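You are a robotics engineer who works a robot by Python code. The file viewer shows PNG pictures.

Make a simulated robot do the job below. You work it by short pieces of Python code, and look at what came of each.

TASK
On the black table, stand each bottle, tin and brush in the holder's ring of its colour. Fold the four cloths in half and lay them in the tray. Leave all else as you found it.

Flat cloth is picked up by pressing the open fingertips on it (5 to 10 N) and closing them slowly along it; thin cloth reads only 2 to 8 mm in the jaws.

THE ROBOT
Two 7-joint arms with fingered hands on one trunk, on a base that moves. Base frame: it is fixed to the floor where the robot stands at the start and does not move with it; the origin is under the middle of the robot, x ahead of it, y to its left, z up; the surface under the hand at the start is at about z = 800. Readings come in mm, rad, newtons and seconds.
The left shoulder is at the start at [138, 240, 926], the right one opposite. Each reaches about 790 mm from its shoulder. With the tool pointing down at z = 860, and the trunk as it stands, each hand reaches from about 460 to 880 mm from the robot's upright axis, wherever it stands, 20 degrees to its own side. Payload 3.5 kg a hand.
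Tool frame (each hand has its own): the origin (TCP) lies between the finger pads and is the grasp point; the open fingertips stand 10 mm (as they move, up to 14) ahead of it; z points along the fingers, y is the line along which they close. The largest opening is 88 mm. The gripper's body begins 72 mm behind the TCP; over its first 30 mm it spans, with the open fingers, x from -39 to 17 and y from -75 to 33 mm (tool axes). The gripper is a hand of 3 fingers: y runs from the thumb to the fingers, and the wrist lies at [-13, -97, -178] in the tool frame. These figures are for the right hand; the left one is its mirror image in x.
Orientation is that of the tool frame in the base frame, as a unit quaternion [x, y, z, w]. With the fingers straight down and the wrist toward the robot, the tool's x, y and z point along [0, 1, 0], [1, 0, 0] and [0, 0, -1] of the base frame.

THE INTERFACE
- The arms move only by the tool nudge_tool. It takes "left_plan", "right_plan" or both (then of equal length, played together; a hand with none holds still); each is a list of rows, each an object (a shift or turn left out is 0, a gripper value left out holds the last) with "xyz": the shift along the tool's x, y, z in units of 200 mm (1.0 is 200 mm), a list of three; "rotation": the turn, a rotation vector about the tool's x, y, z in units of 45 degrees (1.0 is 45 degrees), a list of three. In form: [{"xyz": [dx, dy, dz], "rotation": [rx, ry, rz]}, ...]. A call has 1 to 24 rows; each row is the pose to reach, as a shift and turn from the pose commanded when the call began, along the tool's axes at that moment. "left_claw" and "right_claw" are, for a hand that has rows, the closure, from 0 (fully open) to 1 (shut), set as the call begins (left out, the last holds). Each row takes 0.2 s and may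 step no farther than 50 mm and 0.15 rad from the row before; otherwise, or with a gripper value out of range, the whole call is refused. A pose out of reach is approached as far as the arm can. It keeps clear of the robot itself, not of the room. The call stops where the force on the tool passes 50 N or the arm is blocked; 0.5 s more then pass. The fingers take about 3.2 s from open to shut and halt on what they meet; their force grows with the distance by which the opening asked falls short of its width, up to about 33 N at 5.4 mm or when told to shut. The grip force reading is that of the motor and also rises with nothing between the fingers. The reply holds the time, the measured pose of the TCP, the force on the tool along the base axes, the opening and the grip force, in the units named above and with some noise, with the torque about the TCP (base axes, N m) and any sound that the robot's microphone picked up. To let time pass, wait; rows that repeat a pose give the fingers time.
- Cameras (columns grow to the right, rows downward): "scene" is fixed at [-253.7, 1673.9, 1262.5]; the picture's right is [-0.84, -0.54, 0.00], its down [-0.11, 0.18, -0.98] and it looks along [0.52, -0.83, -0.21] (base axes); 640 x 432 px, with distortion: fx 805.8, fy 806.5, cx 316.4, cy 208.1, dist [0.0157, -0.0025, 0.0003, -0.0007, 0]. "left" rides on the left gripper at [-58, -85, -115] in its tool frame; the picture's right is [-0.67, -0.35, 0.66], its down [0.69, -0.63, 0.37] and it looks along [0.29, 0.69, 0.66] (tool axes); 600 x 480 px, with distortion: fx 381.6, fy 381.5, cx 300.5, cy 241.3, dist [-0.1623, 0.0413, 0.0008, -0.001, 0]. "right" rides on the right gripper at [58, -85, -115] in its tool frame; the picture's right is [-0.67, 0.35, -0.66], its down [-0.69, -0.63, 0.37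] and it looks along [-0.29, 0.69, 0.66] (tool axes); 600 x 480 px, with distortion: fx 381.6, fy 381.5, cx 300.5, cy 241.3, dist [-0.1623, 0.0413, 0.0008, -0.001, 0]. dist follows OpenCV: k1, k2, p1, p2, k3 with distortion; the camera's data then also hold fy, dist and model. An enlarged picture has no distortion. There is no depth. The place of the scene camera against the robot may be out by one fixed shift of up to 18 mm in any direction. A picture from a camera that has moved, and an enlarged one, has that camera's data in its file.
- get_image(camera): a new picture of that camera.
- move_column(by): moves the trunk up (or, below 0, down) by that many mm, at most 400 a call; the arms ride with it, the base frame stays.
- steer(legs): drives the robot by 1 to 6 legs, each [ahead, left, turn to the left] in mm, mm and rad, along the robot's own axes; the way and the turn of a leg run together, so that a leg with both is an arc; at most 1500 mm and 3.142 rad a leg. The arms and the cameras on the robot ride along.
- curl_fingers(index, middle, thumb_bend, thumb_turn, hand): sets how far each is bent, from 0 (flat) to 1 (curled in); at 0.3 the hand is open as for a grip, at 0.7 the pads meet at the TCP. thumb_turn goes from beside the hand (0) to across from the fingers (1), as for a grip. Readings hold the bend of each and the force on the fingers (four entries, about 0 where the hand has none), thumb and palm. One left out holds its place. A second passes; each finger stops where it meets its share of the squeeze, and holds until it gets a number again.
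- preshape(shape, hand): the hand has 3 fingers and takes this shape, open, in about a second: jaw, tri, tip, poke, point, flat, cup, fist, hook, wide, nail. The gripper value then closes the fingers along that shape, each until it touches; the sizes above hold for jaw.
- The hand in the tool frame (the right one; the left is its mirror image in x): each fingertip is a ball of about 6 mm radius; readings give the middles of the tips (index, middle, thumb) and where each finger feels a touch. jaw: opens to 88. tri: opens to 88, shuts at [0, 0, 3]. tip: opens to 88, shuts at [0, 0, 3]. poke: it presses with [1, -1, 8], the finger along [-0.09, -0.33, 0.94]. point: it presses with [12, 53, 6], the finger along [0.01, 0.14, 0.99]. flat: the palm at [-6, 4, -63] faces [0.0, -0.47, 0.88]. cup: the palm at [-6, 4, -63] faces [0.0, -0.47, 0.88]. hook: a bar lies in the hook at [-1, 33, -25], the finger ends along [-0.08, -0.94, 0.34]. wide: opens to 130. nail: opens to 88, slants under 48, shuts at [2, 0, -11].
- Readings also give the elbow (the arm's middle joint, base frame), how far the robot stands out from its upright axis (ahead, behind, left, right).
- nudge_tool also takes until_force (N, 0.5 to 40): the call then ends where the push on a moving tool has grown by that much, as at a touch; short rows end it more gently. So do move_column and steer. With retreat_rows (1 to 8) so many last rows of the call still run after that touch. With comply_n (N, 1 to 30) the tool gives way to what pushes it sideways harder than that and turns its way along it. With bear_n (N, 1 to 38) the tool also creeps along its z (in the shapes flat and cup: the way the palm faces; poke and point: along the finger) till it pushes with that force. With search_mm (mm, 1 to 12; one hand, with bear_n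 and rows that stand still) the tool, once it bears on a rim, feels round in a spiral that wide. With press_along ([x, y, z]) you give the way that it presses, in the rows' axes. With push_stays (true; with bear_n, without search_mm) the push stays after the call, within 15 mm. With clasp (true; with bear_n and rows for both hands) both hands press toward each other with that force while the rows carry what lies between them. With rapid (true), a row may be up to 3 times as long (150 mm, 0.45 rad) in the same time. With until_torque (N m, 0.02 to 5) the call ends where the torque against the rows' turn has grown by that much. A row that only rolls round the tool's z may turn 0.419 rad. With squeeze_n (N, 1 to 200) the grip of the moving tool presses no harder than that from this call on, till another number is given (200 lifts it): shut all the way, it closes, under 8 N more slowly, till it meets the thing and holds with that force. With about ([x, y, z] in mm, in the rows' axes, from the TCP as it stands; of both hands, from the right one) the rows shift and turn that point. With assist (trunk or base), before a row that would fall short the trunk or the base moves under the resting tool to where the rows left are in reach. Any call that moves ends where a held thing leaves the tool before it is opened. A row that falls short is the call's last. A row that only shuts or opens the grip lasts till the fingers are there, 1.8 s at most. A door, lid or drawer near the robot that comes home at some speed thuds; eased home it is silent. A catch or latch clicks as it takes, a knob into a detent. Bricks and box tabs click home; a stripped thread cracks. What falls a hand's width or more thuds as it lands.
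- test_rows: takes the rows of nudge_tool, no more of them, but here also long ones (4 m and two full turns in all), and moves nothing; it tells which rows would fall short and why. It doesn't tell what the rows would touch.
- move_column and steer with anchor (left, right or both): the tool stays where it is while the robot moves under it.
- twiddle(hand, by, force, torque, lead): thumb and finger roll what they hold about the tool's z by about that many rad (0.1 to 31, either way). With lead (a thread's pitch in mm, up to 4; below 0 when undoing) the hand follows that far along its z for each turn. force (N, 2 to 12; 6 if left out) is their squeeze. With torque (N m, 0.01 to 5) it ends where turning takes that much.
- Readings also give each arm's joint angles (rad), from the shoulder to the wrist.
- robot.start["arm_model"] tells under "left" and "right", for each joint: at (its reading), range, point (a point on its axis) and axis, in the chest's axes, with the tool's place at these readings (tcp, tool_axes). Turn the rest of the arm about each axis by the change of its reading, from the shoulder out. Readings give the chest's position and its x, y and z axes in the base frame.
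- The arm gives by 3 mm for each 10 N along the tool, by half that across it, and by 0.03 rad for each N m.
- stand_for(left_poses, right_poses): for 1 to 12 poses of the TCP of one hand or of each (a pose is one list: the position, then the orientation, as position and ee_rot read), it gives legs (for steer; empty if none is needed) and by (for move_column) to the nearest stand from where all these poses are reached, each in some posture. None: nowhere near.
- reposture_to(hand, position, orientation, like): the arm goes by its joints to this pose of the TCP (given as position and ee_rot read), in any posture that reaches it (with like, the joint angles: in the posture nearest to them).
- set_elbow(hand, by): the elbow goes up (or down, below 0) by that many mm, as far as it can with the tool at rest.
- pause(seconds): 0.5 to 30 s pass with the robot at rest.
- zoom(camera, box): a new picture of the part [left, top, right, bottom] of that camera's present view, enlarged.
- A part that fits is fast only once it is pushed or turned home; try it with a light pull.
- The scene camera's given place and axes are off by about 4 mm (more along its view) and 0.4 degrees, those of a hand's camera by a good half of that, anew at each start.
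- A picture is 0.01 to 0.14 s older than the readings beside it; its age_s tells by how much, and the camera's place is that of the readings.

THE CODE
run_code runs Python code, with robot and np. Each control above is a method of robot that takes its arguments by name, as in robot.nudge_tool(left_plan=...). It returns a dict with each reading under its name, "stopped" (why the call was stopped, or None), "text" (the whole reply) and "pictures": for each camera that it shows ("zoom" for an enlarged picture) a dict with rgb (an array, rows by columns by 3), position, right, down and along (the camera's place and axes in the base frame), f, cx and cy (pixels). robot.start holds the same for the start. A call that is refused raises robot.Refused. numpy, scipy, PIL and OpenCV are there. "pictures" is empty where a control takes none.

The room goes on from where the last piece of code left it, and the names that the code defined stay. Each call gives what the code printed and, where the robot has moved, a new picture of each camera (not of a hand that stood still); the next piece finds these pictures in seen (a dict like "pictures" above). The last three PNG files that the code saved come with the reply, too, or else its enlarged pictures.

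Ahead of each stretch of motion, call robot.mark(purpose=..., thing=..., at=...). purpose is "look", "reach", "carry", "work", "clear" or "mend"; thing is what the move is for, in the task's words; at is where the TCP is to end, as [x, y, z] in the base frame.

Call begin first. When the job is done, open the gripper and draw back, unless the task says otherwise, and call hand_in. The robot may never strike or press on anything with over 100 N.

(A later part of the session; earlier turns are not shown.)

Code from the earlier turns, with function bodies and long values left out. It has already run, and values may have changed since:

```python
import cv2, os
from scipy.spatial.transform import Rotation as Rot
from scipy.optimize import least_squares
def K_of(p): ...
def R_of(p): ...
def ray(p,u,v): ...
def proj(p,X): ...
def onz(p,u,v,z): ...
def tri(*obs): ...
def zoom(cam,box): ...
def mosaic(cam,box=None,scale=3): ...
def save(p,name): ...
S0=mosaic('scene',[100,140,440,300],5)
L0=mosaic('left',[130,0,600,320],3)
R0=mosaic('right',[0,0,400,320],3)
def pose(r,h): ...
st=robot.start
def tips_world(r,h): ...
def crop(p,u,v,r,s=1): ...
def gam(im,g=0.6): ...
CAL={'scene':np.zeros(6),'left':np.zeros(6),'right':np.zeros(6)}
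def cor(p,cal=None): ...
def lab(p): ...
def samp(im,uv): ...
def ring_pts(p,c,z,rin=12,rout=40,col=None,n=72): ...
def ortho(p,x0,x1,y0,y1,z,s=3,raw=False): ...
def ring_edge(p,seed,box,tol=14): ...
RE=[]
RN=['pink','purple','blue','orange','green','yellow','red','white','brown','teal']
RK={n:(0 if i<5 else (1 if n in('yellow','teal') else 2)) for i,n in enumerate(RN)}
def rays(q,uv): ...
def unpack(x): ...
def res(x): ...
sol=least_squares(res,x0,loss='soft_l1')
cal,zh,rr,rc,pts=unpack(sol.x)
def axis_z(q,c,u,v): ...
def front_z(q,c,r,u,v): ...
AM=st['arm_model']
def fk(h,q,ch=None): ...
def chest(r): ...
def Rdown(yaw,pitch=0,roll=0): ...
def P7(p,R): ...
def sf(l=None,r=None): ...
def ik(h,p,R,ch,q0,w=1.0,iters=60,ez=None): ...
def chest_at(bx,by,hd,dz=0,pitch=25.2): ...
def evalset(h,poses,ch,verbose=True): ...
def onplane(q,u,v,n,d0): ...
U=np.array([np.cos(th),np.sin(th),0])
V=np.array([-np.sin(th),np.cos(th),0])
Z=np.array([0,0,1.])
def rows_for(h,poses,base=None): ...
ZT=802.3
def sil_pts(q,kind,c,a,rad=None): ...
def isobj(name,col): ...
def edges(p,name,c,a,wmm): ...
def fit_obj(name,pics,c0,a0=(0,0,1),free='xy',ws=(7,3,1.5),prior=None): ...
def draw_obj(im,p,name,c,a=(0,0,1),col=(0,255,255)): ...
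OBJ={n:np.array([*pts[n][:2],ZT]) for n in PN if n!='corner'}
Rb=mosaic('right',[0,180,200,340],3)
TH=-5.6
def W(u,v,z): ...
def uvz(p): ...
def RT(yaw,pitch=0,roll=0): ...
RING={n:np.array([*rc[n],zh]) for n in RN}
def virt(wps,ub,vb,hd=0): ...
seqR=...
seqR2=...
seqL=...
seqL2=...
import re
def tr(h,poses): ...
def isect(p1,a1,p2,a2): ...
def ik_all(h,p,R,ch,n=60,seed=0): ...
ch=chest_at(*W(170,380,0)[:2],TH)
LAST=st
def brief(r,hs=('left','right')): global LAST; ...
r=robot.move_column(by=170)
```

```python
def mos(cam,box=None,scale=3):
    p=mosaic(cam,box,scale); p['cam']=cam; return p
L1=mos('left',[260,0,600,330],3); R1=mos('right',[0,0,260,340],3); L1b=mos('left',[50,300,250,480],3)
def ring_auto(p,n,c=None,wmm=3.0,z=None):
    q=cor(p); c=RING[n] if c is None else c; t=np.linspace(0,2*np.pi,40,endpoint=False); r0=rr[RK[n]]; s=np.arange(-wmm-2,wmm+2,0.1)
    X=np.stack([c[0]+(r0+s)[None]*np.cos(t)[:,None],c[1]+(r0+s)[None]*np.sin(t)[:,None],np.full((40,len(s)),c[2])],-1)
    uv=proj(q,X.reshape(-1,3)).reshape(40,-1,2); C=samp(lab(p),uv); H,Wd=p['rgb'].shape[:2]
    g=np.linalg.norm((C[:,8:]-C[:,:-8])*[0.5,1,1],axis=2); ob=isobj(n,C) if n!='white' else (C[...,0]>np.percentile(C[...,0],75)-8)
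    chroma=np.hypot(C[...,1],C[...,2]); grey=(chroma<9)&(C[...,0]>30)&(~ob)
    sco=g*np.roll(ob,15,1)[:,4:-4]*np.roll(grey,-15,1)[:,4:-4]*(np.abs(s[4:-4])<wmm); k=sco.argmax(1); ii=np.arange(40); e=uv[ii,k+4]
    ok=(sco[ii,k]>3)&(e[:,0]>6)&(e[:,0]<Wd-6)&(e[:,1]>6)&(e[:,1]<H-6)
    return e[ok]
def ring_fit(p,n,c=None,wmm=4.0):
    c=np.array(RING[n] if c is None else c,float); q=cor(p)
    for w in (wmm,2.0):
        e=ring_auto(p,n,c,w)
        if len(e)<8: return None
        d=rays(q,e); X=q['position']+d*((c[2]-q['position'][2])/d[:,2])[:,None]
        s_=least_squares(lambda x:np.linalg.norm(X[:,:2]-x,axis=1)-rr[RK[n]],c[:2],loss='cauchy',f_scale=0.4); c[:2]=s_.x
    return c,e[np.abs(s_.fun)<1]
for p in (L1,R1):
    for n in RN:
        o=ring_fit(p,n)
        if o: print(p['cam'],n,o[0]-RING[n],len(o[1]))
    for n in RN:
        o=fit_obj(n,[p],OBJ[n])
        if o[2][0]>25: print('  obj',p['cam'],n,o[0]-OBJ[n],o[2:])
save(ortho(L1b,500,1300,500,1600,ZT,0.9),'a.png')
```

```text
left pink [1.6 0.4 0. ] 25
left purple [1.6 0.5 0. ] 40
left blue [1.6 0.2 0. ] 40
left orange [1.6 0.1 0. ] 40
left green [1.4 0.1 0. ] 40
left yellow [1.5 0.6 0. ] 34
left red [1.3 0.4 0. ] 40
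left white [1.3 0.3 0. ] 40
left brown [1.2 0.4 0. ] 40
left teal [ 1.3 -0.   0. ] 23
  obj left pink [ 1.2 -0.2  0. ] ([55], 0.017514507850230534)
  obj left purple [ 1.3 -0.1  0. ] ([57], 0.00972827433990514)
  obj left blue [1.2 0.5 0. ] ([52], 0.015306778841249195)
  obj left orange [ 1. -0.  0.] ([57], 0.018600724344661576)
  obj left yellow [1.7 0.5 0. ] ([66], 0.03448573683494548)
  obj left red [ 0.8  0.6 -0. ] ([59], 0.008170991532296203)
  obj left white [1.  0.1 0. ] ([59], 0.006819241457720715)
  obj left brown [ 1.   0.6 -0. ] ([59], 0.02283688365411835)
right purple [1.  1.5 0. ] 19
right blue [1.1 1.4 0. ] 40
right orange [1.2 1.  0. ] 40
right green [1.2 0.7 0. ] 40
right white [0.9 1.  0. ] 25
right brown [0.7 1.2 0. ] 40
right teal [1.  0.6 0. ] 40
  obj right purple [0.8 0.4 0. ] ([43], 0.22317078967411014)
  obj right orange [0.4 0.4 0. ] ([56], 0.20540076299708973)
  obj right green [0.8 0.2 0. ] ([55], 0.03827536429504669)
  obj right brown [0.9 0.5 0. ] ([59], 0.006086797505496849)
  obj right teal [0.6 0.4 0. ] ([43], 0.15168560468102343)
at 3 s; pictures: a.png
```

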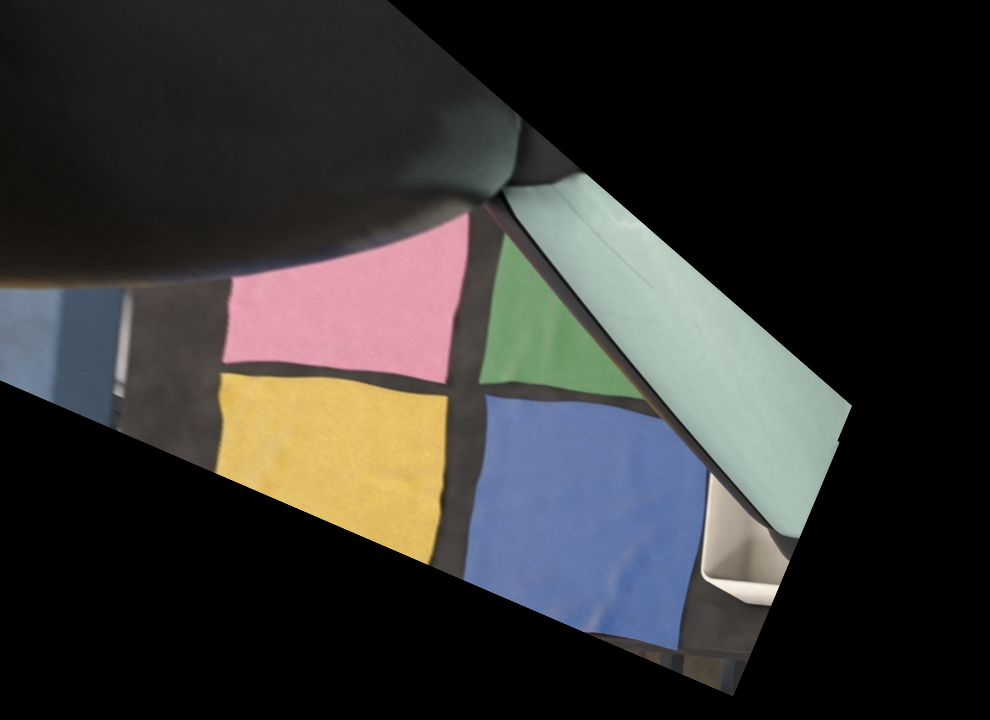

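```python
def leg_to(ub,vb,hd=TH,r=None):
    x,y,a=(r or LAST)['robot x, y, heading']; T=W(ub,vb,0)[:2]-[x,y]; da=np.radians(hd)-a
    c,s_=np.cos(a+da/2),np.sin(a+da/2); k=1 if abs(da)<1e-6 else (da/2)/np.sin(da/2)
    return [float(k*(c*T[0]+s_*T[1])),float(k*(-s_*T[0]+c*T[1])),float(da)]
lg=leg_to(215,410);print(lg)
r=robot.steer(legs=[lg]); brief(r); print(r['robot x, y, heading'],uvz([*r['robot x, y, heading'][:2],0]),r['stands out'],r['chest position'])
print(r['text'][-400:])
```

```text
[233.39468067094373, 398.2246973392147, -0.10073843811168245]
t 6.0 stopped None | sound: []
  left uvz [ 660.   759.6 1176.1] ypr [ 0.  -0.1 -0.1] F [0.2, -1.5, 1.2] w 87.8 gf 0.1 ff [0.1, 0.0, 0.0, 0.0, 0.1, 0.1] elbow [ 308.5  902.4 1305. ] q [ 0.2  2.1  0.3  1.9  2.3 -1.3  1. ]
  right uvz [ 751.4  315.2 1239. ] ypr [-0.1  0.   0. ] F [0.3, 1.9, 1.0] w 87.8 gf 0.1 ff [0.0, 0.1, 0.0, 0.0, 0.0, 0.1] elbow [ 495.8   67.7 1352. ] q [ 2.3  1.  -1.5  1.6 -2.   1.7 -2.6]
[256.8, 392.6, -0.099] [217.3 415.8   0. ] [600.0, 260.0, 570.0, 420.0] [274.4, 391.1, 1138.9]
.0, 3.0], [0.3, -50.7, 0.6]]
right_joint angles: [2.346, 1.014, -1.534, 1.567, -1.99, 1.703, -2.599]
right_elbow: [500.0, 19.0, 1352.0]
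trunk travel left (down, up): [-216.0, 238.0]
robot x, y, heading: [256.8, 392.6, -0.099]
stands out: [600.0, 260.0, 570.0, 420.0]
chest position: [274.4, 391.1, 1138.9]
chest axes: [[0.9834, -0.0973, -0.1532], [0.0982, 0.9952, -0.0012], [0.1526, -0.0139, 0.9882]]
at 6 s; pictures: scene, right, left
```

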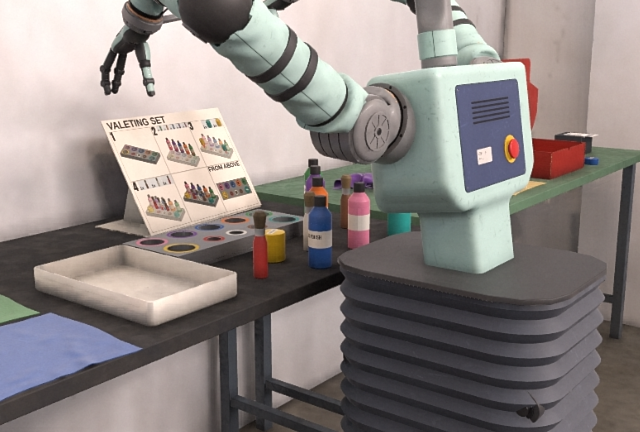

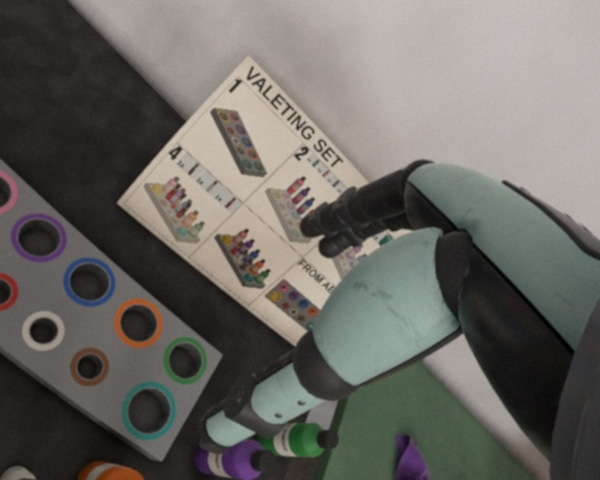

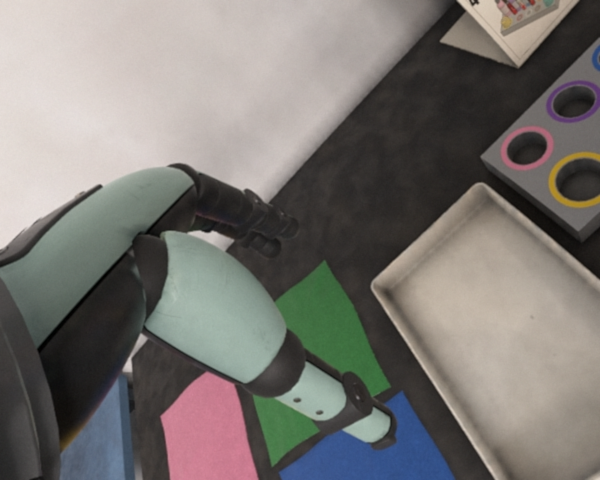

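```python
L2=mos('left',[360,20,600,480],3); R2=mos('right',[0,150,360,480],3)
for p in (L2,R2):
    for n in RN:
        o=ring_fit(p,n)
        if o: print(p['cam'],n,o[0]-RING[n],len(o[1]))
for n in ('green','purple'):
    o=fit_obj(n,[R2],OBJ[n]); print(n,o[0]-OBJ[n],o[2:])
RE0=list(RE)
for p in (L1,R1,L2,R2):
    for n in RN:
        o=ring_fit(p,n)
        if o and len(o[1])>=18: RE.append((n,p,o[1]))
# each view gets a small pose error of its own (told poses are good to about 1 mm)
VIEWS=[L0,R0,L1,R1,L2,R2]
NX=len(sol.x)
def res2(x):
    sv=[p['position'] for p in VIEWS]
    for i,p in enumerate(VIEWS): p['position']=sv[i]+x[NX+3*i:NX+3*i+3]
    try: o=res(x[:NX])
    finally:
        for i,p in enumerate(VIEWS): p['position']=sv[i]
    return np.r_[o,x[NX:]/0.4]
sol2=least_squares(res2,np.r_[sol.x,np.zeros(3*len(VIEWS))],loss='soft_l1')
cal2,zh2,rr2,rc2,pts2=unpack(sol2.x)
print(sol2.x[:18].reshape(3,6),zh2,rr2,sol2.x[NX:].reshape(-1,3))
for n in RN: print(n,rc2[n]-rc[n])
save(ortho(R2,740,980,60,540,zh,2.2),'a.png')
```

```text
left pink [0.9 2.  0. ] 40
left purple [0.9 1.9 0. ] 40
left blue [1.1 1.9 0. ] 11
left yellow [0.9 2.  0. ] 30
right pink [0.2 2.1 0. ] 16
right purple [0.2 1.9 0. ] 40
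right blue [0.4 1.5 0. ] 40
right orange [0.5 1.2 0. ] 40
right green [0.6 1.  0. ] 40
right red [-0.2  1.6  0. ] 20
right white [-0.1  1.4  0. ] 40
right brown [-0.1  1.4  0. ] 40
right teal [0.2 0.8 0. ] 40
green [0.3 0.8 0. ] ([30], 0.21960939722559697)
purple [0.2 0.7 0. ] ([37], 0.048615515623896204)
[[  7.6  -6.8 -12.3   1.8   0.8  -1.6]
 [ -0.1   1.4  -0.1   1.6  -0.5  -1.9]
 [  0.    2.2   3.1  -0.7  -2.5   0.7]] 836.9957234375534 [33.5 36.7 23.5] [[ 0.1  0.1  0.3]
 [ 0.3  0.1  0.5]
 [-0.2 -0.1 -0.1]
 [-0.4 -0.  -0.1]
 [ 0.  -0.2 -0.1]
 [ 0.4  0.1 -0.1]]
pink [1.4 1.6]
purple [1.7 1.2]
blue [2.  0.9]
orange [2.2 0.5]
green [2.4 0.2]
yellow [1.3 1.3]
red [1.3 1. ]
white [1.5 0.7]
brown [1.6 0.7]
teal [1.9 0.1]
at 6 s; pictures: a.png
```

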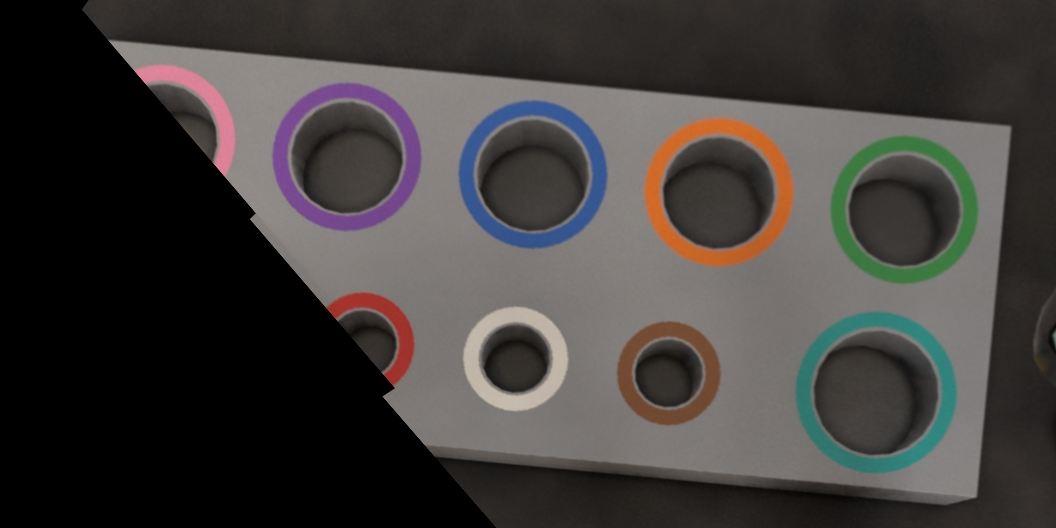

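```python
CAL.update(cal2); zh=zh2; rr=rr2; rc=rc2; RING={n:np.array([*rc[n],zh]) for n in RN}
vis2={'blue':[S0,L0,L1],'pink':[S0,L0,L1],'purple':[R0,L1,R1,R2],'green':[R0,R1,R2],'orange':[L0,R0,L1,R1],'brown':[S0,R0,L1,R1],'white':[S0,L0,L1],'red':[S0,L0,L1],'teal':[S0,Rb,R1],'yellow':[S0,L0,L1]}
for n in RN:
    o=fit_obj(n,vis2[n],OBJ[n],free='xyz',ws=(4,2,1.5)); print(n,o[0]-OBJ[n],uvz(o[0]),o[2:],'ring',uvz(RING[n])); OBJ[n]=o[0]
ch=chest(LAST)
def simseq(h,seq,q0,ez=1100):
    q=np.array(q0)
    for wp in seq:
        q,e,er,P=ik(h,W(*wp[:3]),RT(wp[3]),ch,q,ez=ez); print(h,wp,'err %.0f'%e,np.round(q,1),'elbow',uvz(P[3]))
simseq('right',seqR+seqR2,[1.5,1.1,-1,1.3,1.8,-1.6,0.9],ez=1080)
simseq('left',seqL+seqL2,[1.0,1.1,1,1.8,2.4,-1.6,1.5],ez=1100)
```

```text
pink [ 1.  -0.4 -0.2] [572.4 214.  802.1] ([57, 57, 55], 0.19669763988258593) ring [868.5 553.6 837. ]
purple [ 1.8 -0.1 -0. ] [787.6  95.8 802.3] ([48, 57, 43, 37], 0.224059559178229) ring [868.8 468.9 837. ]
blue [ 0.5  0.3 -0.2] [550.1 382.6 802.1] ([57, 57, 53], 0.16624030987485838) ring [869.2 384.  837. ]
orange [ 1.4 -0.1 -0.6] [686.5 216.8 801.7] ([41, 57, 57, 57], 0.2257146446140187) ring [869.5 299.  837. ]
green [ 1.8 -0.3 -0. ] [861.    9.7 802.3] ([57, 55, 30], 0.21830203773097276) ring [869.9 214.3 837. ]
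yellow [0.8 0.6 0.6] [657.8 407.5 802.9] ([36, 40, 66], 0.021476098286605606) ring [784.6 548.2 837. ]
red [ 0.5  0.8 -1.2] [597.8 512.4 801.1] ([59, 54, 59], 0.005828659864647366) ring [784.7 453.6 837. ]
white [ 1.4 -0.  -1.1] [645.1 297.5 801.2] ([31, 59, 59], 0.12524802675895544) ring [785.  383.6 837. ]
brown [ 2.4 -0.1 -1.2] [706.1  77.6 801.1] ([34, 59, 59, 59], 0.13246481735687435) ring [785.3 313.6 837. ]
teal [ 1.1 -0.4 -0.2] [559.   66.4 802.1] ([75, 49, 43], 0.1482864461945557) ring [785.9 219.  837. ]
right (780, 10, 1000, 0) err 0 [ 0.8  1.2 -0.3  1.7  1.6 -1.6  0.9] elbow [ 425.3  -85.6 1081.5]
right (859, 10, 975, 0) err 0 [ 1.   1.1 -0.5  1.3  1.5 -1.5  0.7] elbow [ 487.1  -42.1 1079.3]
right (859, 10, 900, 0) err 0 [ 1.   1.1 -0.7  1.2  1.5 -1.1  0.6] elbow [ 478.5  -49.2 1078. ]
right (859, 10, 955, 0) err 0 [ 1.   1.1 -0.5  1.3  1.5 -1.4  0.7] elbow [ 482.8  -46.4 1081.3]
right (867, 214, 955, 15) err 0 [ 1.2  0.9 -0.8  1.4  1.4 -1.4  0.8] elbow [ 540.8   21.3 1079.7]
right (867, 214, 905, 15) err 0 [ 1.2  0.9 -1.   1.4  1.4 -1.2  0.8] elbow [ 537.8   16.8 1079.5]
right (867, 214, 975, 15) err 0 [ 1.2  0.8 -0.7  1.4  1.4 -1.5  0.9] elbow [ 543.4   25.1 1080.7]
right (685, 217, 975, 25) err 0 [ 0.9  1.2 -0.6  2.2  1.6 -1.6  1.1] elbow [ 452.1  -69.3 1080. ]
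right (685, 217, 900, 25) err 0 [ 0.9  1.2 -0.8  2.2  1.3 -1.3  1.1] elbow [ 443.5  -74.8 1079.8]
right (685, 217, 955, 25) err 0 [ 0.9  1.2 -0.6  2.2  1.5 -1.5  1.1] elbow [ 448.1  -72.  1080.1]
right (867, 298, 955, 25) err 0 [ 1.3  0.7 -0.8  1.3  1.4 -1.4  0.8] elbow [ 564.8   68.  1079.8]
right (867, 298, 905, 25) err 0 [ 1.3  0.7 -1.   1.3  1.4 -1.2  0.7] elbow [ 562.6   63.  1079.4]
right (867, 298, 975, 25) err 0 [ 1.3  0.7 -0.8  1.3  1.4 -1.5  0.8] elbow [ 566.8   72.3 1080.9]
right (786, 96, 975, 15) err 0 [ 0.9  1.2 -0.5  1.7  1.6 -1.5  0.8] elbow [ 449.7  -70.9 1080.1]
right (786, 96, 900, 15) err 0 [ 0.9  1.2 -0.7  1.7  1.5 -1.1  0.7] elbow [ 441.7  -75.9 1079.5]
right (786, 96, 970, 15) err 0 [ 0.9  1.2 -0.5  1.7  1.6 -1.4  0.7] elbow [ 448.6  -71.7 1080.3]
right (786, 420, 970, 35) err 0 [ 1.4  0.6 -0.9  1.6  1.4 -1.5  1. ] elbow [ 578.4  109.8 1079.9]
right (867, 468, 960, 40) err 0 [ 1.5  0.2 -0.7  0.9  1.3 -1.4  0.5] elbow [ 585.9  213.2 1083.8]
right (867, 468, 905, 40) err 0 [ 1.5  0.3 -0.9  0.9  1.4 -1.2  0.5] elbow [ 584.5  207.  1075.3]
right (867, 468, 975, 40) err 0 [ 1.5  0.2 -0.7  0.9  1.3 -1.4  0.5] elbow [ 586.   217.2 1086.4]
right (700, 100, 1000, 30) err 0 [ 0.9  1.6 -0.6  2.   1.9 -1.1  0.5] elbow [ 377.6 -109.9 1168.1]
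right (558, 67, 950, 50) err 0 [ 1.1  2.1 -1.3  2.3  2.4 -0.6 -0.7] elbow [ 265.7  -98.  1262.9]
right (558, 67, 848, 50) err 0 [ 0.9  1.9 -1.4  2.2  2.1 -0.3 -0.7] elbow [ 314.8 -113.7 1217. ]
right (558, 67, 900, 50) err 0 [ 1.2  2.  -1.6  2.3  2.2 -0.5 -0.7] elbow [ 287.2 -107.9 1240.2]
right (784, 219, 900, 50) err 0 [ 1.1  1.1 -0.9  1.6  1.8 -1.1  0.1] elbow [ 498.8  -32.  1082.6]
right (784, 219, 853, 50) err 0 [ 1.1  1.1 -1.1  1.6  1.7 -0.9  0. ] elbow [ 501.3  -28.5 1079.4]
right (784, 219, 950, 50) err 0 [ 1.1  1.  -0.7  1.6  1.8 -1.3  0.2] elbow [ 501.3  -29.  1080.9]
right (704, 77, 960, 30) err 0 [ 0.5  1.3 -0.2  1.9  1.8 -1.3  0.4] elbow [ 373.9 -106.9 1080.2]
right (704, 77, 890, 30) err 0 [ 0.5  1.4 -0.4  1.9  1.6 -1.1  0.3] elbow [ 368.5 -108.5 1079.8]
right (704, 77, 945, 30) err 0 [ 0.5  1.4 -0.2  1.9  1.8 -1.3  0.4] elbow [ 371.3 -107.7 1080.1]
right (784, 313, 945, 30) err 0 [ 1.2  0.9 -0.9  1.7  1.4 -1.4  1. ] elbow [ 541.4   22.2 1079.9]
right (784, 313, 895, 30) err 0 [ 1.2  0.9 -1.1  1.7  1.3 -1.2  1. ] elbow [ 539.7   19.5 1079.9]
right (784, 313, 965, 30) err 0 [ 1.2  0.8 -0.8  1.7  1.5 -1.5  1. ] elbow [ 543.4   25.3 1080.1]
left (570, 480, 1010, -30) err 4 [ 1.   0.5 -0.5  2.5  2.1 -2.8  2.2] elbow [537.6 746.1 996. ]
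left (550, 382, 975, -40) err 0 [ 1.4  0.6 -1.1  2.4  1.5 -1.9  1.9] elbow [ 583.1  718.4 1099.8]
left (550, 382, 900, -40) err 0 [ 1.5  0.6 -1.4  2.3  1.2 -1.6  1.9] elbow [ 582.   723.2 1100. ]
left (550, 382, 975, -40) err 0 [ 1.4  0.6 -1.1  2.4  1.5 -1.9  1.9] elbow [ 583.1  718.4 1100. ]
left (867, 383, 965, -25) err 0 [ 1.5  0.4 -0.9  1.1  1.3 -1.4  0.9] elbow [ 591.1  643.5 1100.1]
left (867, 383, 905, -25) err 0 [ 1.5  0.4 -1.2  1.   1.4 -1.1  0.9] elbow [ 590.8  647.1 1098.2]
left (867, 383, 975, -25) err 0 [ 1.5  0.3 -0.9  1.1  1.3 -1.4  0.9] elbow [ 591.3  642.  1102.1]
left (571, 214, 975, -60) err 0 [ 1.6  0.2 -1.1  1.7  1.4 -1.6  1.3] elbow [ 583.4  582.2 1100. ]
left (571, 214, 900, -60) err 0 [ 1.6  0.2 -1.4  1.7  1.2 -1.3  1.3] elbow [ 584.3  586.2 1100. ]
left (571, 214, 975, -60) err 0 [ 1.6  0.2 -1.1  1.7  1.4 -1.6  1.3] elbow [ 583.4  582.2 1100. ]
left (571, 380, 975, -40) err 0 [ 1.4  0.6 -1.1  2.3  1.5 -1.9  1.8] elbow [ 581.8  723.8 1100. ]
left (867, 552, 965, -10) err 0 [ 1.4  0.8 -0.9  1.4  1.4 -1.5  1.1] elbow [ 564.4  773.4 1099.9]
left (867, 552, 905, -10) err 0 [ 1.4  0.8 -1.2  1.4  1.3 -1.2  1.1] elbow [ 563.2  776.1 1099.6]
left (867, 552, 975, -10) err 0 [ 1.4  0.8 -0.9  1.4  1.4 -1.5  1.1] elbow [ 565.2  771.9 1100.5]
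left (657, 407, 960, -45) err 0 [ 1.4  0.8 -1.1  2.1  1.4 -1.5  1.3] elbow [ 567.   767.7 1100. ]
left (657, 407, 848, -45) err 0 [ 1.4  0.7 -1.5  2.   1.1 -1.1  1.3] elbow [ 569.8  760.7 1099.9]
left (657, 407, 900, -45) err 0 [ 1.4  0.8 -1.3  2.   1.2 -1.3  1.3] elbow [ 566.3  769.3 1100. ]
left (784, 547, 900, -45) err 0 [ 1.3  1.  -1.1  1.7  1.6 -1.   0.4] elbow [ 528.6  833.4 1100.3]
left (784, 547, 853, -45) err 0 [ 1.3  1.  -1.3  1.6  1.5 -0.8  0.4] elbow [ 533.   827.4 1099.6]
left (784, 547, 960, -45) err 0 [ 1.3  1.  -0.9  1.7  1.7 -1.3  0.5] elbow [ 529.5  832.2 1100.6]
left (644, 297, 960, -45) err 0 [ 1.5  0.4 -1.1  1.8  1.4 -1.6  1.4] elbow [ 591.   659.2 1100. ]
left (644, 297, 890, -45) err 0 [ 1.5  0.4 -1.4  1.8  1.2 -1.3  1.4] elbow [ 591.   659.9 1100. ]
left (644, 297, 945, -45) err 0 [ 1.5  0.4 -1.2  1.8  1.3 -1.5  1.4] elbow [ 590.9  660.8 1100. ]
left (784, 383, 945, -35) err 0 [ 1.5  0.6 -1.1  1.5  1.4 -1.3  1. ] elbow [ 585.8  706.1 1100. ]
left (784, 383, 895, -35) err 0 [ 1.5  0.6 -1.3  1.5  1.3 -1.1  1.1] elbow [ 585.8  705.7 1099.9]
left (784, 383, 965, -35) err 0 [ 1.5  0.5 -1.   1.5  1.4 -1.4  1. ] elbow [ 586.2  703.8 1100.1]
left (597, 512, 965, -30) err 1 [ 1.1  1.  -0.8  2.5  1.5 -1.8  1.6] elbow [ 508.3  850.1 1074.6]
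left (597, 512, 890, -30) err 0 [ 1.2  1.1 -1.3  2.4  1.1 -1.5  1.7] elbow [ 508.6  856.8 1099.8]
left (597, 512, 945, -30) err 0 [ 1.1  1.  -1.   2.5  1.4 -1.7  1.6] elbow [ 506.   855.8 1085. ]
left (784, 453, 945, -30) err 0 [ 1.4  0.7 -1.1  1.7  1.4 -1.4  1.1] elbow [ 568.7  763.5 1099.9]
left (784, 453, 895, -30) err 0 [ 1.4  0.8 -1.3  1.6  1.3 -1.2  1.1] elbow [ 568.8  763.2 1099.9]
left (784, 453, 965, -30) err 0 [ 1.4  0.7 -1.   1.7  1.4 -1.4  1.1] elbow [ 569.6  761.4 1100.1]
at 6 s; pictures: none, as the robot has not moved
```

```python
def jpath(h,qa,qb,n=10):
    for s_ in np.linspace(0,1,n+1):
        q=np.array(qa)*(1-s_)+np.array(qb)*s_; t,Rt,P,A=fk(h,q,chest(LAST))
        print('%.1f'%s_,'tcp',uvz(t),'z',np.round(Rt[:,2],2),'elbow',uvz(P[3]),'wrist',uvz(P[5]))
qg,e,er,P=ik('right',W(850,15,1030),RT(0),ch,[1.0,1.1,-0.5,1.3,1.5,-1.5,0.7],ez=1130); print(qg,e,uvz(P[3]))
jpath('right',LAST['right_joint angles'],qg)
```

```text
[ 1.2  1.2 -0.6  1.3  1.6 -1.5  0.7] 0.0002783388021964698 [ 482.6  -54.4 1128.9]
0.0 tcp [ 746.8  314.  1242.3] z [ 0. -0. -1.] elbow [ 494.3   68.3 1352.1] wrist [ 648.5  301.3 1419.3]
0.1 tcp [ 740.9  376.5 1240.8] z [-0.1  0.5 -0.9] elbow [ 507.1   56.7 1329. ] wrist [ 669.6  281.1 1405. ]
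0.2 tcp [ 741.   420.4 1278.5] z [-0.1  0.9 -0.5] elbow [ 516.6   44.6 1305.2] wrist [ 689.6  258.2 1388.9]
0.3 tcp [ 762.9  425.4 1339.6] z [-0.1  1.   0.1] elbow [ 523.    32.1 1280.8] wrist [ 708.1  232.6 1370.9]
0.4 tcp [ 810.7  383.1 1393.8] z [0.2 0.8 0.6] elbow [ 526.1   19.4 1256.5] wrist [ 724.4  204.6 1351.1]
0.5 tcp [ 873.3  302.  1410.8] z [0.6 0.3 0.8] elbow [ 526.     6.6 1232.4] wrist [ 738.1  174.4 1329.6]
0.6 tcp [ 929.1  204.1 1375.7] z [ 0.8 -0.2  0.6] elbow [ 522.8   -6.2 1209.1] wrist [ 748.7  142.4 1306.5]
0.7 tcp [ 958.1  115.  1295.9] z [ 0.8 -0.5  0.1] elbow [ 516.7  -18.8 1186.7] wrist [ 755.8  108.7 1282.4]
0.8 tcp [ 950.8   52.7 1194.7] z [ 0.7 -0.6 -0.5] elbow [ 507.8  -31.1 1165.7] wrist [ 759.1   73.9 1257.5]
0.9 tcp [ 910.7   22.  1099.6] z [ 0.3 -0.3 -0.9] elbow [ 496.3  -43.  1146.4] wrist [ 758.2   38.2 1232.5]
1.0 tcp [ 850.   15. 1030.] z [-0.  0. -1.] elbow [ 482.6  -54.4 1128.9] wrist [ 753.1    2.2 1207.8]
at 6 s; pictures: none, as the robot has not moved
```

```python
CMD={h:pose(LAST,h) for h in ('left','right')}
gp=uvz(OBJ['green'])
p7=P7(W(gp[0]-6,gp[1]+2,1015),RT(0))
try:
    r=robot.reposture_to(hand='right',position=p7[:3],orientation=p7[3:],like=[float(a) for a in qg]); brief(r)
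    CMD['right']=(np.array(p7[:3]),RT(0))
except robot.Refused as e: print('refused',e)
```

```text
t 9.7 stopped None | sound: []
  left uvz [ 659.9  758.2 1176.6] ypr [ 0.  -0.2 -0. ] F [0.4, -0.7, 1.8] w 87.8 gf 0.0 ff [0.1, 0.1, 0.1, 0.0, 0.0, 0.0] elbow [ 308.5  902.4 1305. ] q [ 0.2  2.1  0.3  1.9  2.3 -1.3  1. ]
  right uvz [ 856.1   12.  1013.8] ypr [ 0.1 -0.   0.3] F [0.9, 0.4, 0.7] w 87.8 gf 0.1 ff [0.1, 0.0, 0.0, 0.0, 0.0, 0.0] elbow [ 482.7  -55.2 1123. ] q [ 1.2  1.2 -0.6  1.3  1.6 -1.4  0.7]
at 10 s; pictures: scene, right
```

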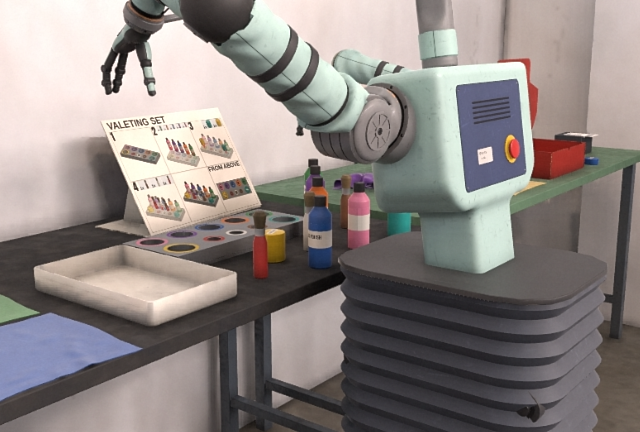

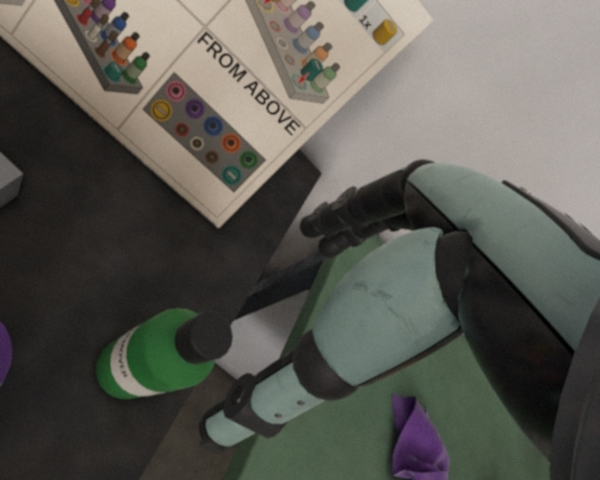

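```python
from scipy.spatial.transform import Slerp
def path(start,wps,step=45,rstep=0.13,blend=25,ease=True,nmin=1):
    """wps: list of (p,R); polyline with rounded corners, eased at both ends"""
    Ps=[np.array(start[0],float)]+[np.array(w[0],float) for w in wps]; Rs=Rot.from_matrix([start[1]]+[w[1] for w in wps])
    n=len(Ps)-1; Ls=[np.linalg.norm(Ps[i+1]-Ps[i]) for i in range(n)]
    ts=np.linspace(0,n,200*n+1); X=np.stack([np.interp(ts,np.arange(n+1),[p[k] for p in Ps]) for k in range(3)],1)
    for i in range(1,n):
        b=blend[i-1] if hasattr(blend,'__len__') else blend
        if b<=0 or min(Ls[i-1],Ls[i])<1e-3: continue
        f0=min(0.5,b/Ls[i-1]); f1=min(0.5,b/Ls[i]); A=Ps[i]+(Ps[i-1]-Ps[i])*f0; B=Ps[i]+(Ps[i+1]-Ps[i])*f1
        m=(ts>=i-f0)&(ts<=i+f1); s_=np.where(ts[m]<i,0.5-(i-ts[m])/f0/2,0.5+(ts[m]-i)/f1/2)[:,None]
        X[m]=(1-s_)**2*A+2*s_*(1-s_)*Ps[i]+s_**2*B
    Rr=Slerp(np.arange(n+1),Rs)(ts)
    d=np.maximum(np.linalg.norm(np.diff(X,axis=0),axis=1)/step,(Rr[1:]*Rr[:-1].inv()).magnitude()/rstep)+1e-9
    S=np.r_[0,np.cumsum(d)]; tot=S[-1]
    N=max(nmin,int(np.ceil(tot+(1.3 if ease and tot>0.6 else 0))))
    w=np.ones(N)
    if ease and N>=3: w[0]=0.55;w[-1]=0.35;w[-2]=0.8
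    sk=np.cumsum(w)/w.sum()*tot; tk=np.interp(sk,S,ts)
    Xk=np.stack([np.interp(tk,ts,X[:,k]) for k in range(3)],1); Rk=Slerp(np.arange(n+1),Rs)(np.clip(tk,0,n)).as_matrix()
    return list(zip(Xk,Rk))
def run(plans,claws={},quiet=False,**kw):
    N=max(len(v) for v in plans.values()); a=dict(kw)
    for h,ps in plans.items():
        ps=list(ps)+[ps[-1]]*(N-len(ps)); a[h+'_plan']=rows_for(h,ps)
        if claws.get(h) is not None: a[h+'_claw']=float(claws[h])
    r=robot.nudge_tool(**a)
    for h,ps in plans.items():
        m=pose(r,h); err=np.linalg.norm(m[0]-ps[-1][0])
        CMD[h]=m if (r['stopped'] or kw.get('bear_n') or err>6) else ps[-1]
        if not quiet: print('  ',h,'rows',N,'miss',uvz(m[0]-ps[-1][0]))
    global LAST; LAST=r
    if not quiet: brief(r,tuple(plans))
    extra=[l for l in r['text'].split('\n') if not re.match(r'^(t|left_[\w ]+|right_[\w ]+|trunk travel left \(down, up\)|robot x, y, heading|stands out|chest position|chest axes):',l)]
    if extra: print('  NOTE:',extra)
    return r
def go(h,wps,claw=None,hold=0,pk={},**kw):
    ps=path(CMD[h],wps,**pk); ps+= [ps[-1]]*hold
    return run({h:ps},{h:claw},**kw)
def grip(h,claw,n=1,**kw): return run({h:[CMD[h]]*n},{h:claw},**kw)
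def T(u,v,z,yaw=0,pitch=0,roll=0): return (W(u,v,z),RT(yaw,pitch,roll))
def view(h,X,rad,scale=3):
    """one sharp enlarged picture round a base-frame point"""
    b=robot.get_image(camera=h)['pictures'][h]; u,v=proj(b,X)[0]; H,Wd=b['rgb'].shape[:2]
    m=rad*b['f']/np.linalg.norm(X-b['position'])*1.15
    box=[max(0,u-m),max(0,v-m),min(Wd,u+m),min(H,v+m)]
    box[0]=min(box[0],Wd-Wd/scale);box[1]=min(box[1],H-H/scale)
    return mos(h,box,scale)
def grasp_pose(h,c,z,yaw):
    R=RT(yaw); p=np.array([c[0],c[1],z])+R[:,0]*(1.0 if h=='right' else -1.0); return p,R
pv=view('right',OBJ['green']+[0,0,50],60)
o=fit_obj('green',[pv],OBJ['green']); print(o[0]-OBJ['green'],o[2:])
cg=(o[0]+OBJ['green'])/2
if np.linalg.norm(o[0]-OBJ['green'])<3:
    OBJ['green']=cg
    g=grasp_pose('right',cg,903,0)
    go('right',[(g[0]+[0,0,60],g[1]),g],claw=0.15,pk=dict(step=35))
    grip('right',1,n=2,squeeze_n=14)
    print(LAST['right_fingertips'])
```

```text
[0.5 0.  0. ] ([53], 0.08751031425001163)
   right rows 5 miss [ 0.4 -0.1 -0.2]
t 11.8 stopped None | sound: []
  right uvz [861.7  10.6 902.8] ypr [ 0.1 -0.1  0.2] F [0.3, 0.3, 2.1] w 73.9 gf 0.1 ff [0.0, 0.0, 0.0, 0.0, 0.0, 0.0] elbow [ 478.   -48.6 1071. ] q [ 1.   1.1 -0.7  1.3  1.4 -1.2  0.6]
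  NOTE: ["right joints allow a turn about the tool's z of: [1.745, -0.873]"]
   right rows 2 miss [0.6 0.2 0. ]
t 14.3 stopped None | sound: []
  right uvz [861.8  11.  903. ] ypr [ 0.2 -0.1  0.2] F [0.8, 0.5, 2.1] w 39.1 gf 9.7 ff [5.9, 4.4, 0.0, 0.1, 9.7, 0.0] elbow [ 478.   -48.6 1071. ] q [ 1.   1.1 -0.7  1.3  1.4 -1.2  0.6]
  NOTE: ["right joints allow a turn about the tool's z of: [1.745, -0.873]"]
[[5.0, 25.9, 3.2], [-8.9, 26.0, 3.7], [-0.3, -27.0, 3.1]]
at 14 s; pictures: scene, right, 147_zoom.png, 148_zoom.png
```

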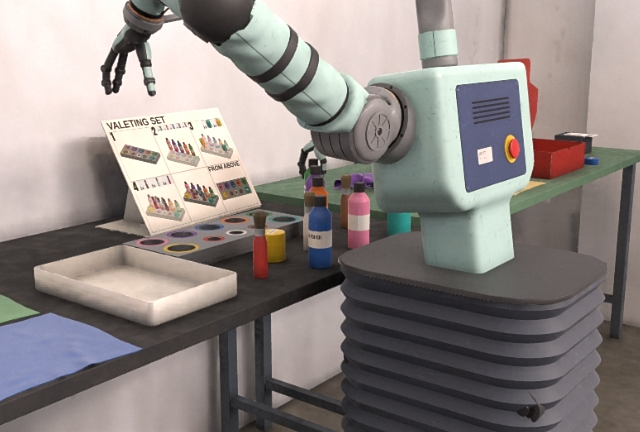

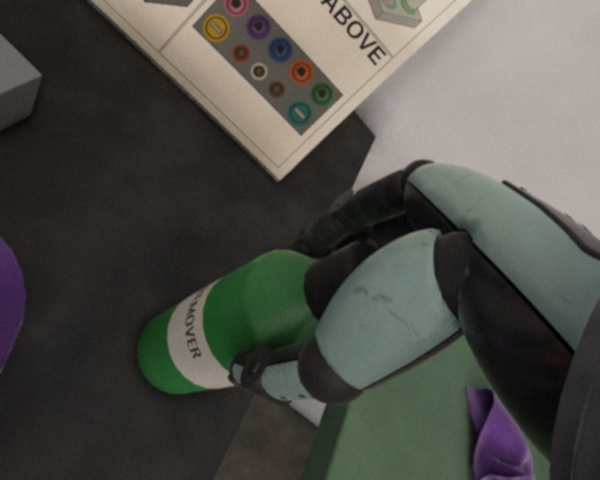

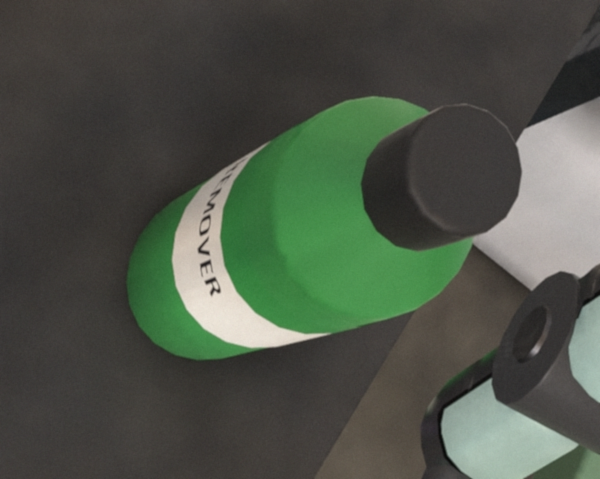

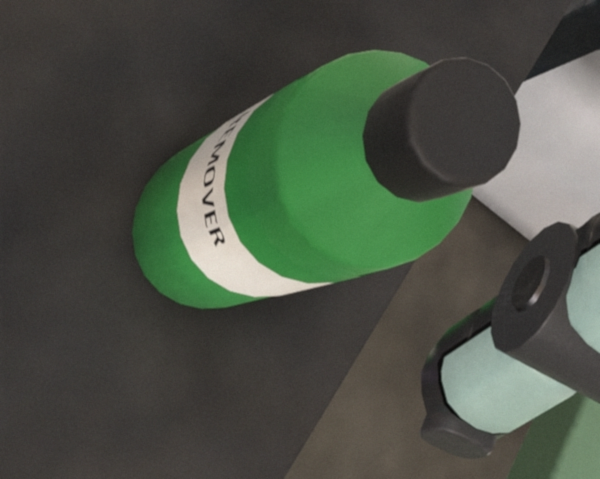

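```python
print(LAST['text'])
pv=mos('right',[120,200,400,420],3)
o=fit_obj('green',[pv],OBJ['green'],free='xyt'); print(o[0]-OBJ['green'],o[1]*100,o[2:])
im=gam(pv['rgb'],0.7).copy(); draw_obj(im,pv,'green',o[0],o[1])
for X in tips_world(LAST,'right'):
    q=cor(pv); u,v=proj(q,X)[0]; cv2.circle(im,(int(u),int(v)),int(6*q['f']/((X-q['position'])@q['along'])),(255,0,0),1)
save(im,'a.png')
z=zoom('scene',[285,135,365,200]); save(z,'b.png')
```

```text
t: 14.3
left_position: [730.8, 690.2, 1176.5]
left_ee_rot: [0.741, 0.672, 0.001, 0.001]
left_wrist_force: [0.4, -0.4, 1.6]
left_mean force: [0.42, -0.41, 1.64]
left_wrist_torque: [0.05, 0.2, -0.09]
left_gripper_width: 87.8
left_gripper_force: 0.0
left_shape: jaw
left_bend: [0.3, 0.3, 0.3, 0.97]
left_finger forces: [0.0, 0.0, 0.0, 0.0, 0.1, 0.1]
left_fingertips: [[-5.3, 48.6, 1.9], [9.6, 50.1, 3.0], [-0.1, -50.0, 0.6]]
left_joint angles: [0.23, 2.142, 0.326, 1.946, 2.267, -1.347, 1.002]
left_elbow: [395.1, 868.0, 1305.0]
right_position: [858.8, -73.2, 903.0]
right_ee_rot: [0.74, 0.673, 0.002, -0.001]
right_wrist_force: [0.8, 0.5, 2.1]
right_mean force: [0.53, 0.32, 2.03]
right_wrist_torque: [0.07, 0.35, 0.15]
right_gripper_width: 39.1
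right_gripper_force: 9.7
right_shape: jaw
right_bend: [0.52, 0.52, 0.52, 1.0]
right_finger forces: [5.9, 4.4, 0.0, 0.1, 9.7, 0.0]
right_fingertips: [[5.0, 25.9, 3.2], [-8.9, 26.0, 3.7], [-0.3, -27.0, 3.1]]
right_touch: [[4.0, 23.1, 2.7], [-8.5, 22.4, 4.2], [0.4, -22.7, 3.0]]
right_joint angles: [0.983, 1.1, -0.651, 1.257, 1.436, -1.19, 0.628]
right_elbow: [471.0, -95.0, 1071.0]
right joints allow a turn about the tool's z of: [1.745, -0.873]
trunk travel left (down, up): [-216.0, 238.0]
robot x, y, heading: [256.8, 392.5, -0.099]
stands out: [700.0, 260.0, 560.0, 530.0]
chest position: [274.3, 389.7, 1138.8]
chest axes: [[0.9834, -0.0971, -0.1533], [0.0983, 0.9952, 0.0], [0.1526, -0.0151, 0.9882]]
[ 0.6  0.1 -0. ] [ -0.7  -0.1 100. ] ([47], 0.08613426693781356)
at 14 s; pictures: a.png, b.png
```

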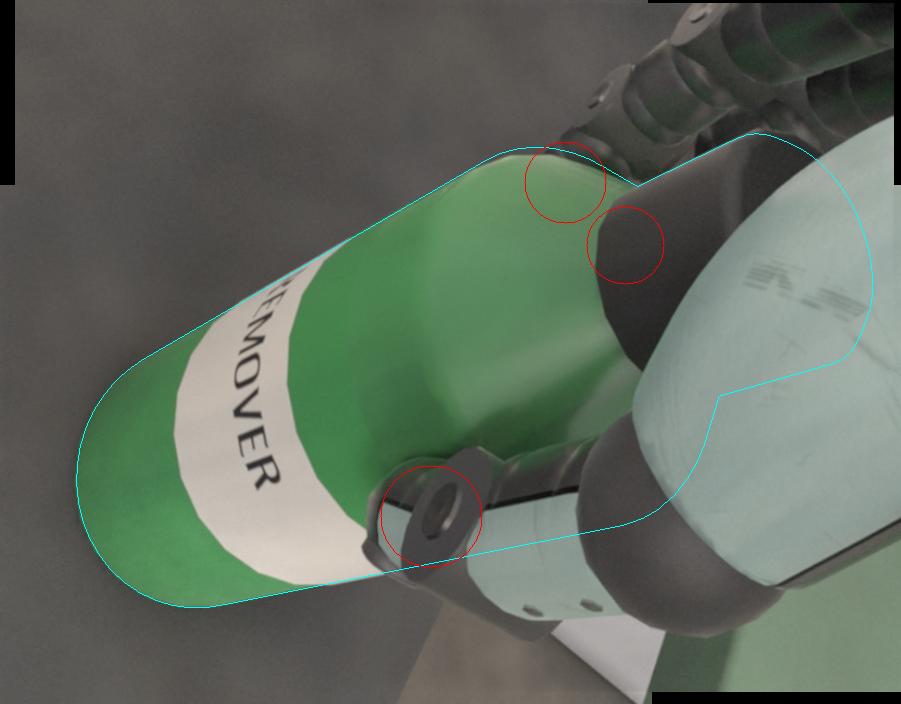

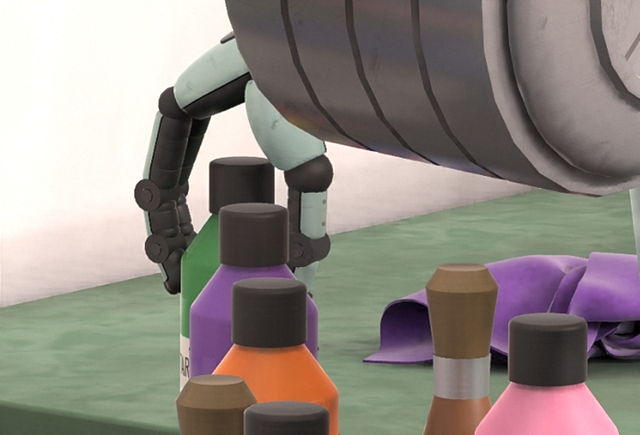

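```python
HELD={}
def set_held(h,c,a):
    p,R=pose(LAST,h); HELD[h]=(R.T@(c-p),R.T@(a/np.linalg.norm(a)))
def held_world(h):
    p,R=pose(LAST,h); return p+R@HELD[h][0],R@HELD[h][1]
def place_pose(h,X,yaw,level=True):
    """tool pose that puts the held thing's foot at X, its axis upright"""
    R=RT(yaw)
    if level:
        a=R@HELD[h][1]; ax=np.cross(a,Z); R=Rot.from_rotvec(ax).as_matrix()@R
    return np.array(X)-R@HELD[h][0],R
def check_over(h,n,show=True,extra=[]):
    c,a=held_world(h); pv=view(h,c+[0,0,15],48)
    o=fit_obj(n,[pv]+extra,c,a,prior=[5,5,0.6,3,3],ws=(5,2.5,1.5)); rf=ring_fit(pv,n,wmm=3.0)
    rg=rf[0] if rf and len(rf[1])>=12 else RING[n]
    print(n,'foot-expected',uvz(o[0]-c),'tilt%',uvz(o[1])[:2]*100,o[2:],'| ring seen-known',uvz(rg-RING[n]),len(rf[1]) if rf else 0,'| foot-ring',uvz(o[0]-rg))
    set_held(h,o[0],o[1])
    im=gam(pv['rgb'],0.8).copy(); draw_obj(im,pv,n,o[0],o[1]); t=np.linspace(0,2*np.pi,60)
    cv2.polylines(im,[proj(cor(pv),rg+rr[RK[n]]*np.c_[np.cos(t),np.sin(t),0*t]).round().astype(np.int32)],True,(255,0,0),1); save(im,'a.png')
    return rg,o
def mark(p,t,X): robot.mark(purpose=p,thing=t,at=[round(float(a),1) for a in X])
set_held('right',o[0],o[1]); print(HELD)
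hv=place_pose('right',RING['green']+[0,0,7],12)
mark('carry','green bottle',hv[0]-[0,0,37])
p,R=CMD['right']
go('right',[(p+[0,0,62],R),(hv[0]+[0,0,20],hv[1]),hv],pk=dict(step=40,blend=[30,18]))
rg,o=check_over('right','green')
```

```text
{'right': (array([ -1.5,  -0.1, 100.7]), array([ 0., -0., -1.]))}
   right rows 9 miss [ 0.3 -0.1  0.1]
t 16.5 stopped None | sound: []
  right uvz [870.6 215.5 944.8] ypr [11.8  0.3  0.2] F [2.0, 0.3, 0.4] w 38.8 gf 14.2 ff [8.1, 5.2, 0.0, 0.0, 13.0, 0.0] elbow [ 542.3   23.  1076. ] q [ 1.2  0.8 -0.8  1.4  1.4 -1.4  0.9]
  NOTE: ["right joints allow a turn about the tool's z of: [1.745, -1.222]"]
green foot-expected [-0.1  0.9 -0. ] tilt% [-0.8 -0.7] ([34], 0.12553974134988677) | ring seen-known [ 0.1 -0.1  0. ] 27 | foot-ring [0.2 0.9 7.1]
at 17 s; pictures: scene, right, a.png
```

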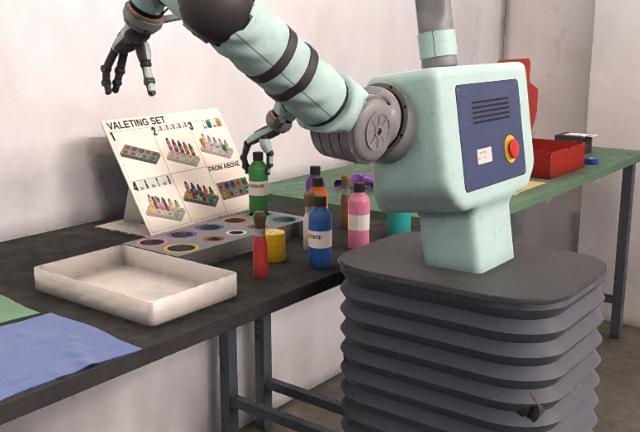

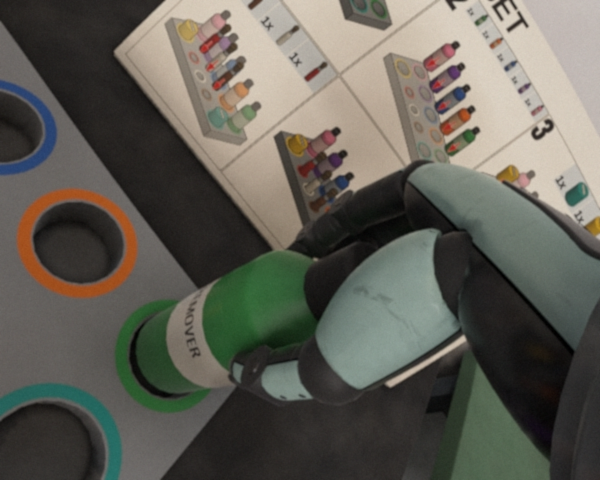

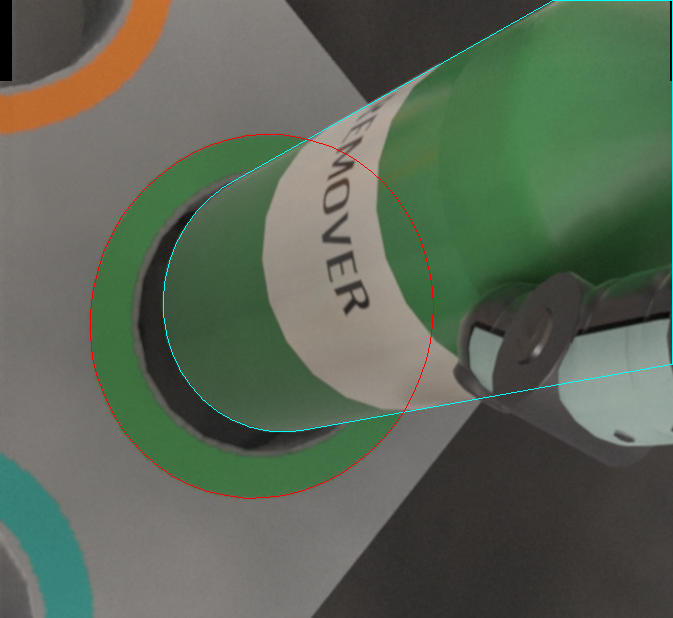

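```python
def insert(h,rg,yaw,zfoot=803.0,f=6):
    # correct for the standing error between commanded and told pose
    off=CMD[h][0]-pose(LAST,h)[0]; off[2]=0
    a=place_pose(h,[rg[0],rg[1],zh+2],yaw); b=place_pose(h,[rg[0],rg[1],zfoot],yaw)
    ps=[(a[0]+off,a[1])]+[(a[0]+off+(b[0]-a[0])*k/4,b[1]) for k in (1,2,3,4)]
    r=run({h:ps},until_force=f); c,ax=held_world(h); print('foot',uvz(c),'from ring',uvz(c-rg)); return c
c=insert('right',rg,12)
```

```text
right rows 5 miss [0.5 0.3 7.4]
t 18.9 stopped stopped in row 5 (right hand): the force on the tool changed by as much as was asked; the commanded pose now lies on the row's line, as far along as the tool got | sound: []
  right uvz [871.4 215.7 911.1] ypr [12.2  0.8 -0. ] F [0.2, 2.2, 1.3] w 38.8 gf 14.3 ff [8.3, 5.1, 0.0, 0.0, 13.5, 0.0] elbow [ 540.    26.8 1060. ] q [ 1.2  0.8 -0.8  1.4  1.3 -1.4  0.9]
  NOTE: ["right joints allow a turn about the tool's z of: [1.745, -1.222]", "stopped in row 5 (right hand): the force on the tool changed by as much as was asked; the commanded pose now lies on the row's line, as far along as the tool got"]
foot [870.2 214.6 810.4] from ring [  0.2   0.4 -26.6]
at 19 s; pictures: scene, right
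```

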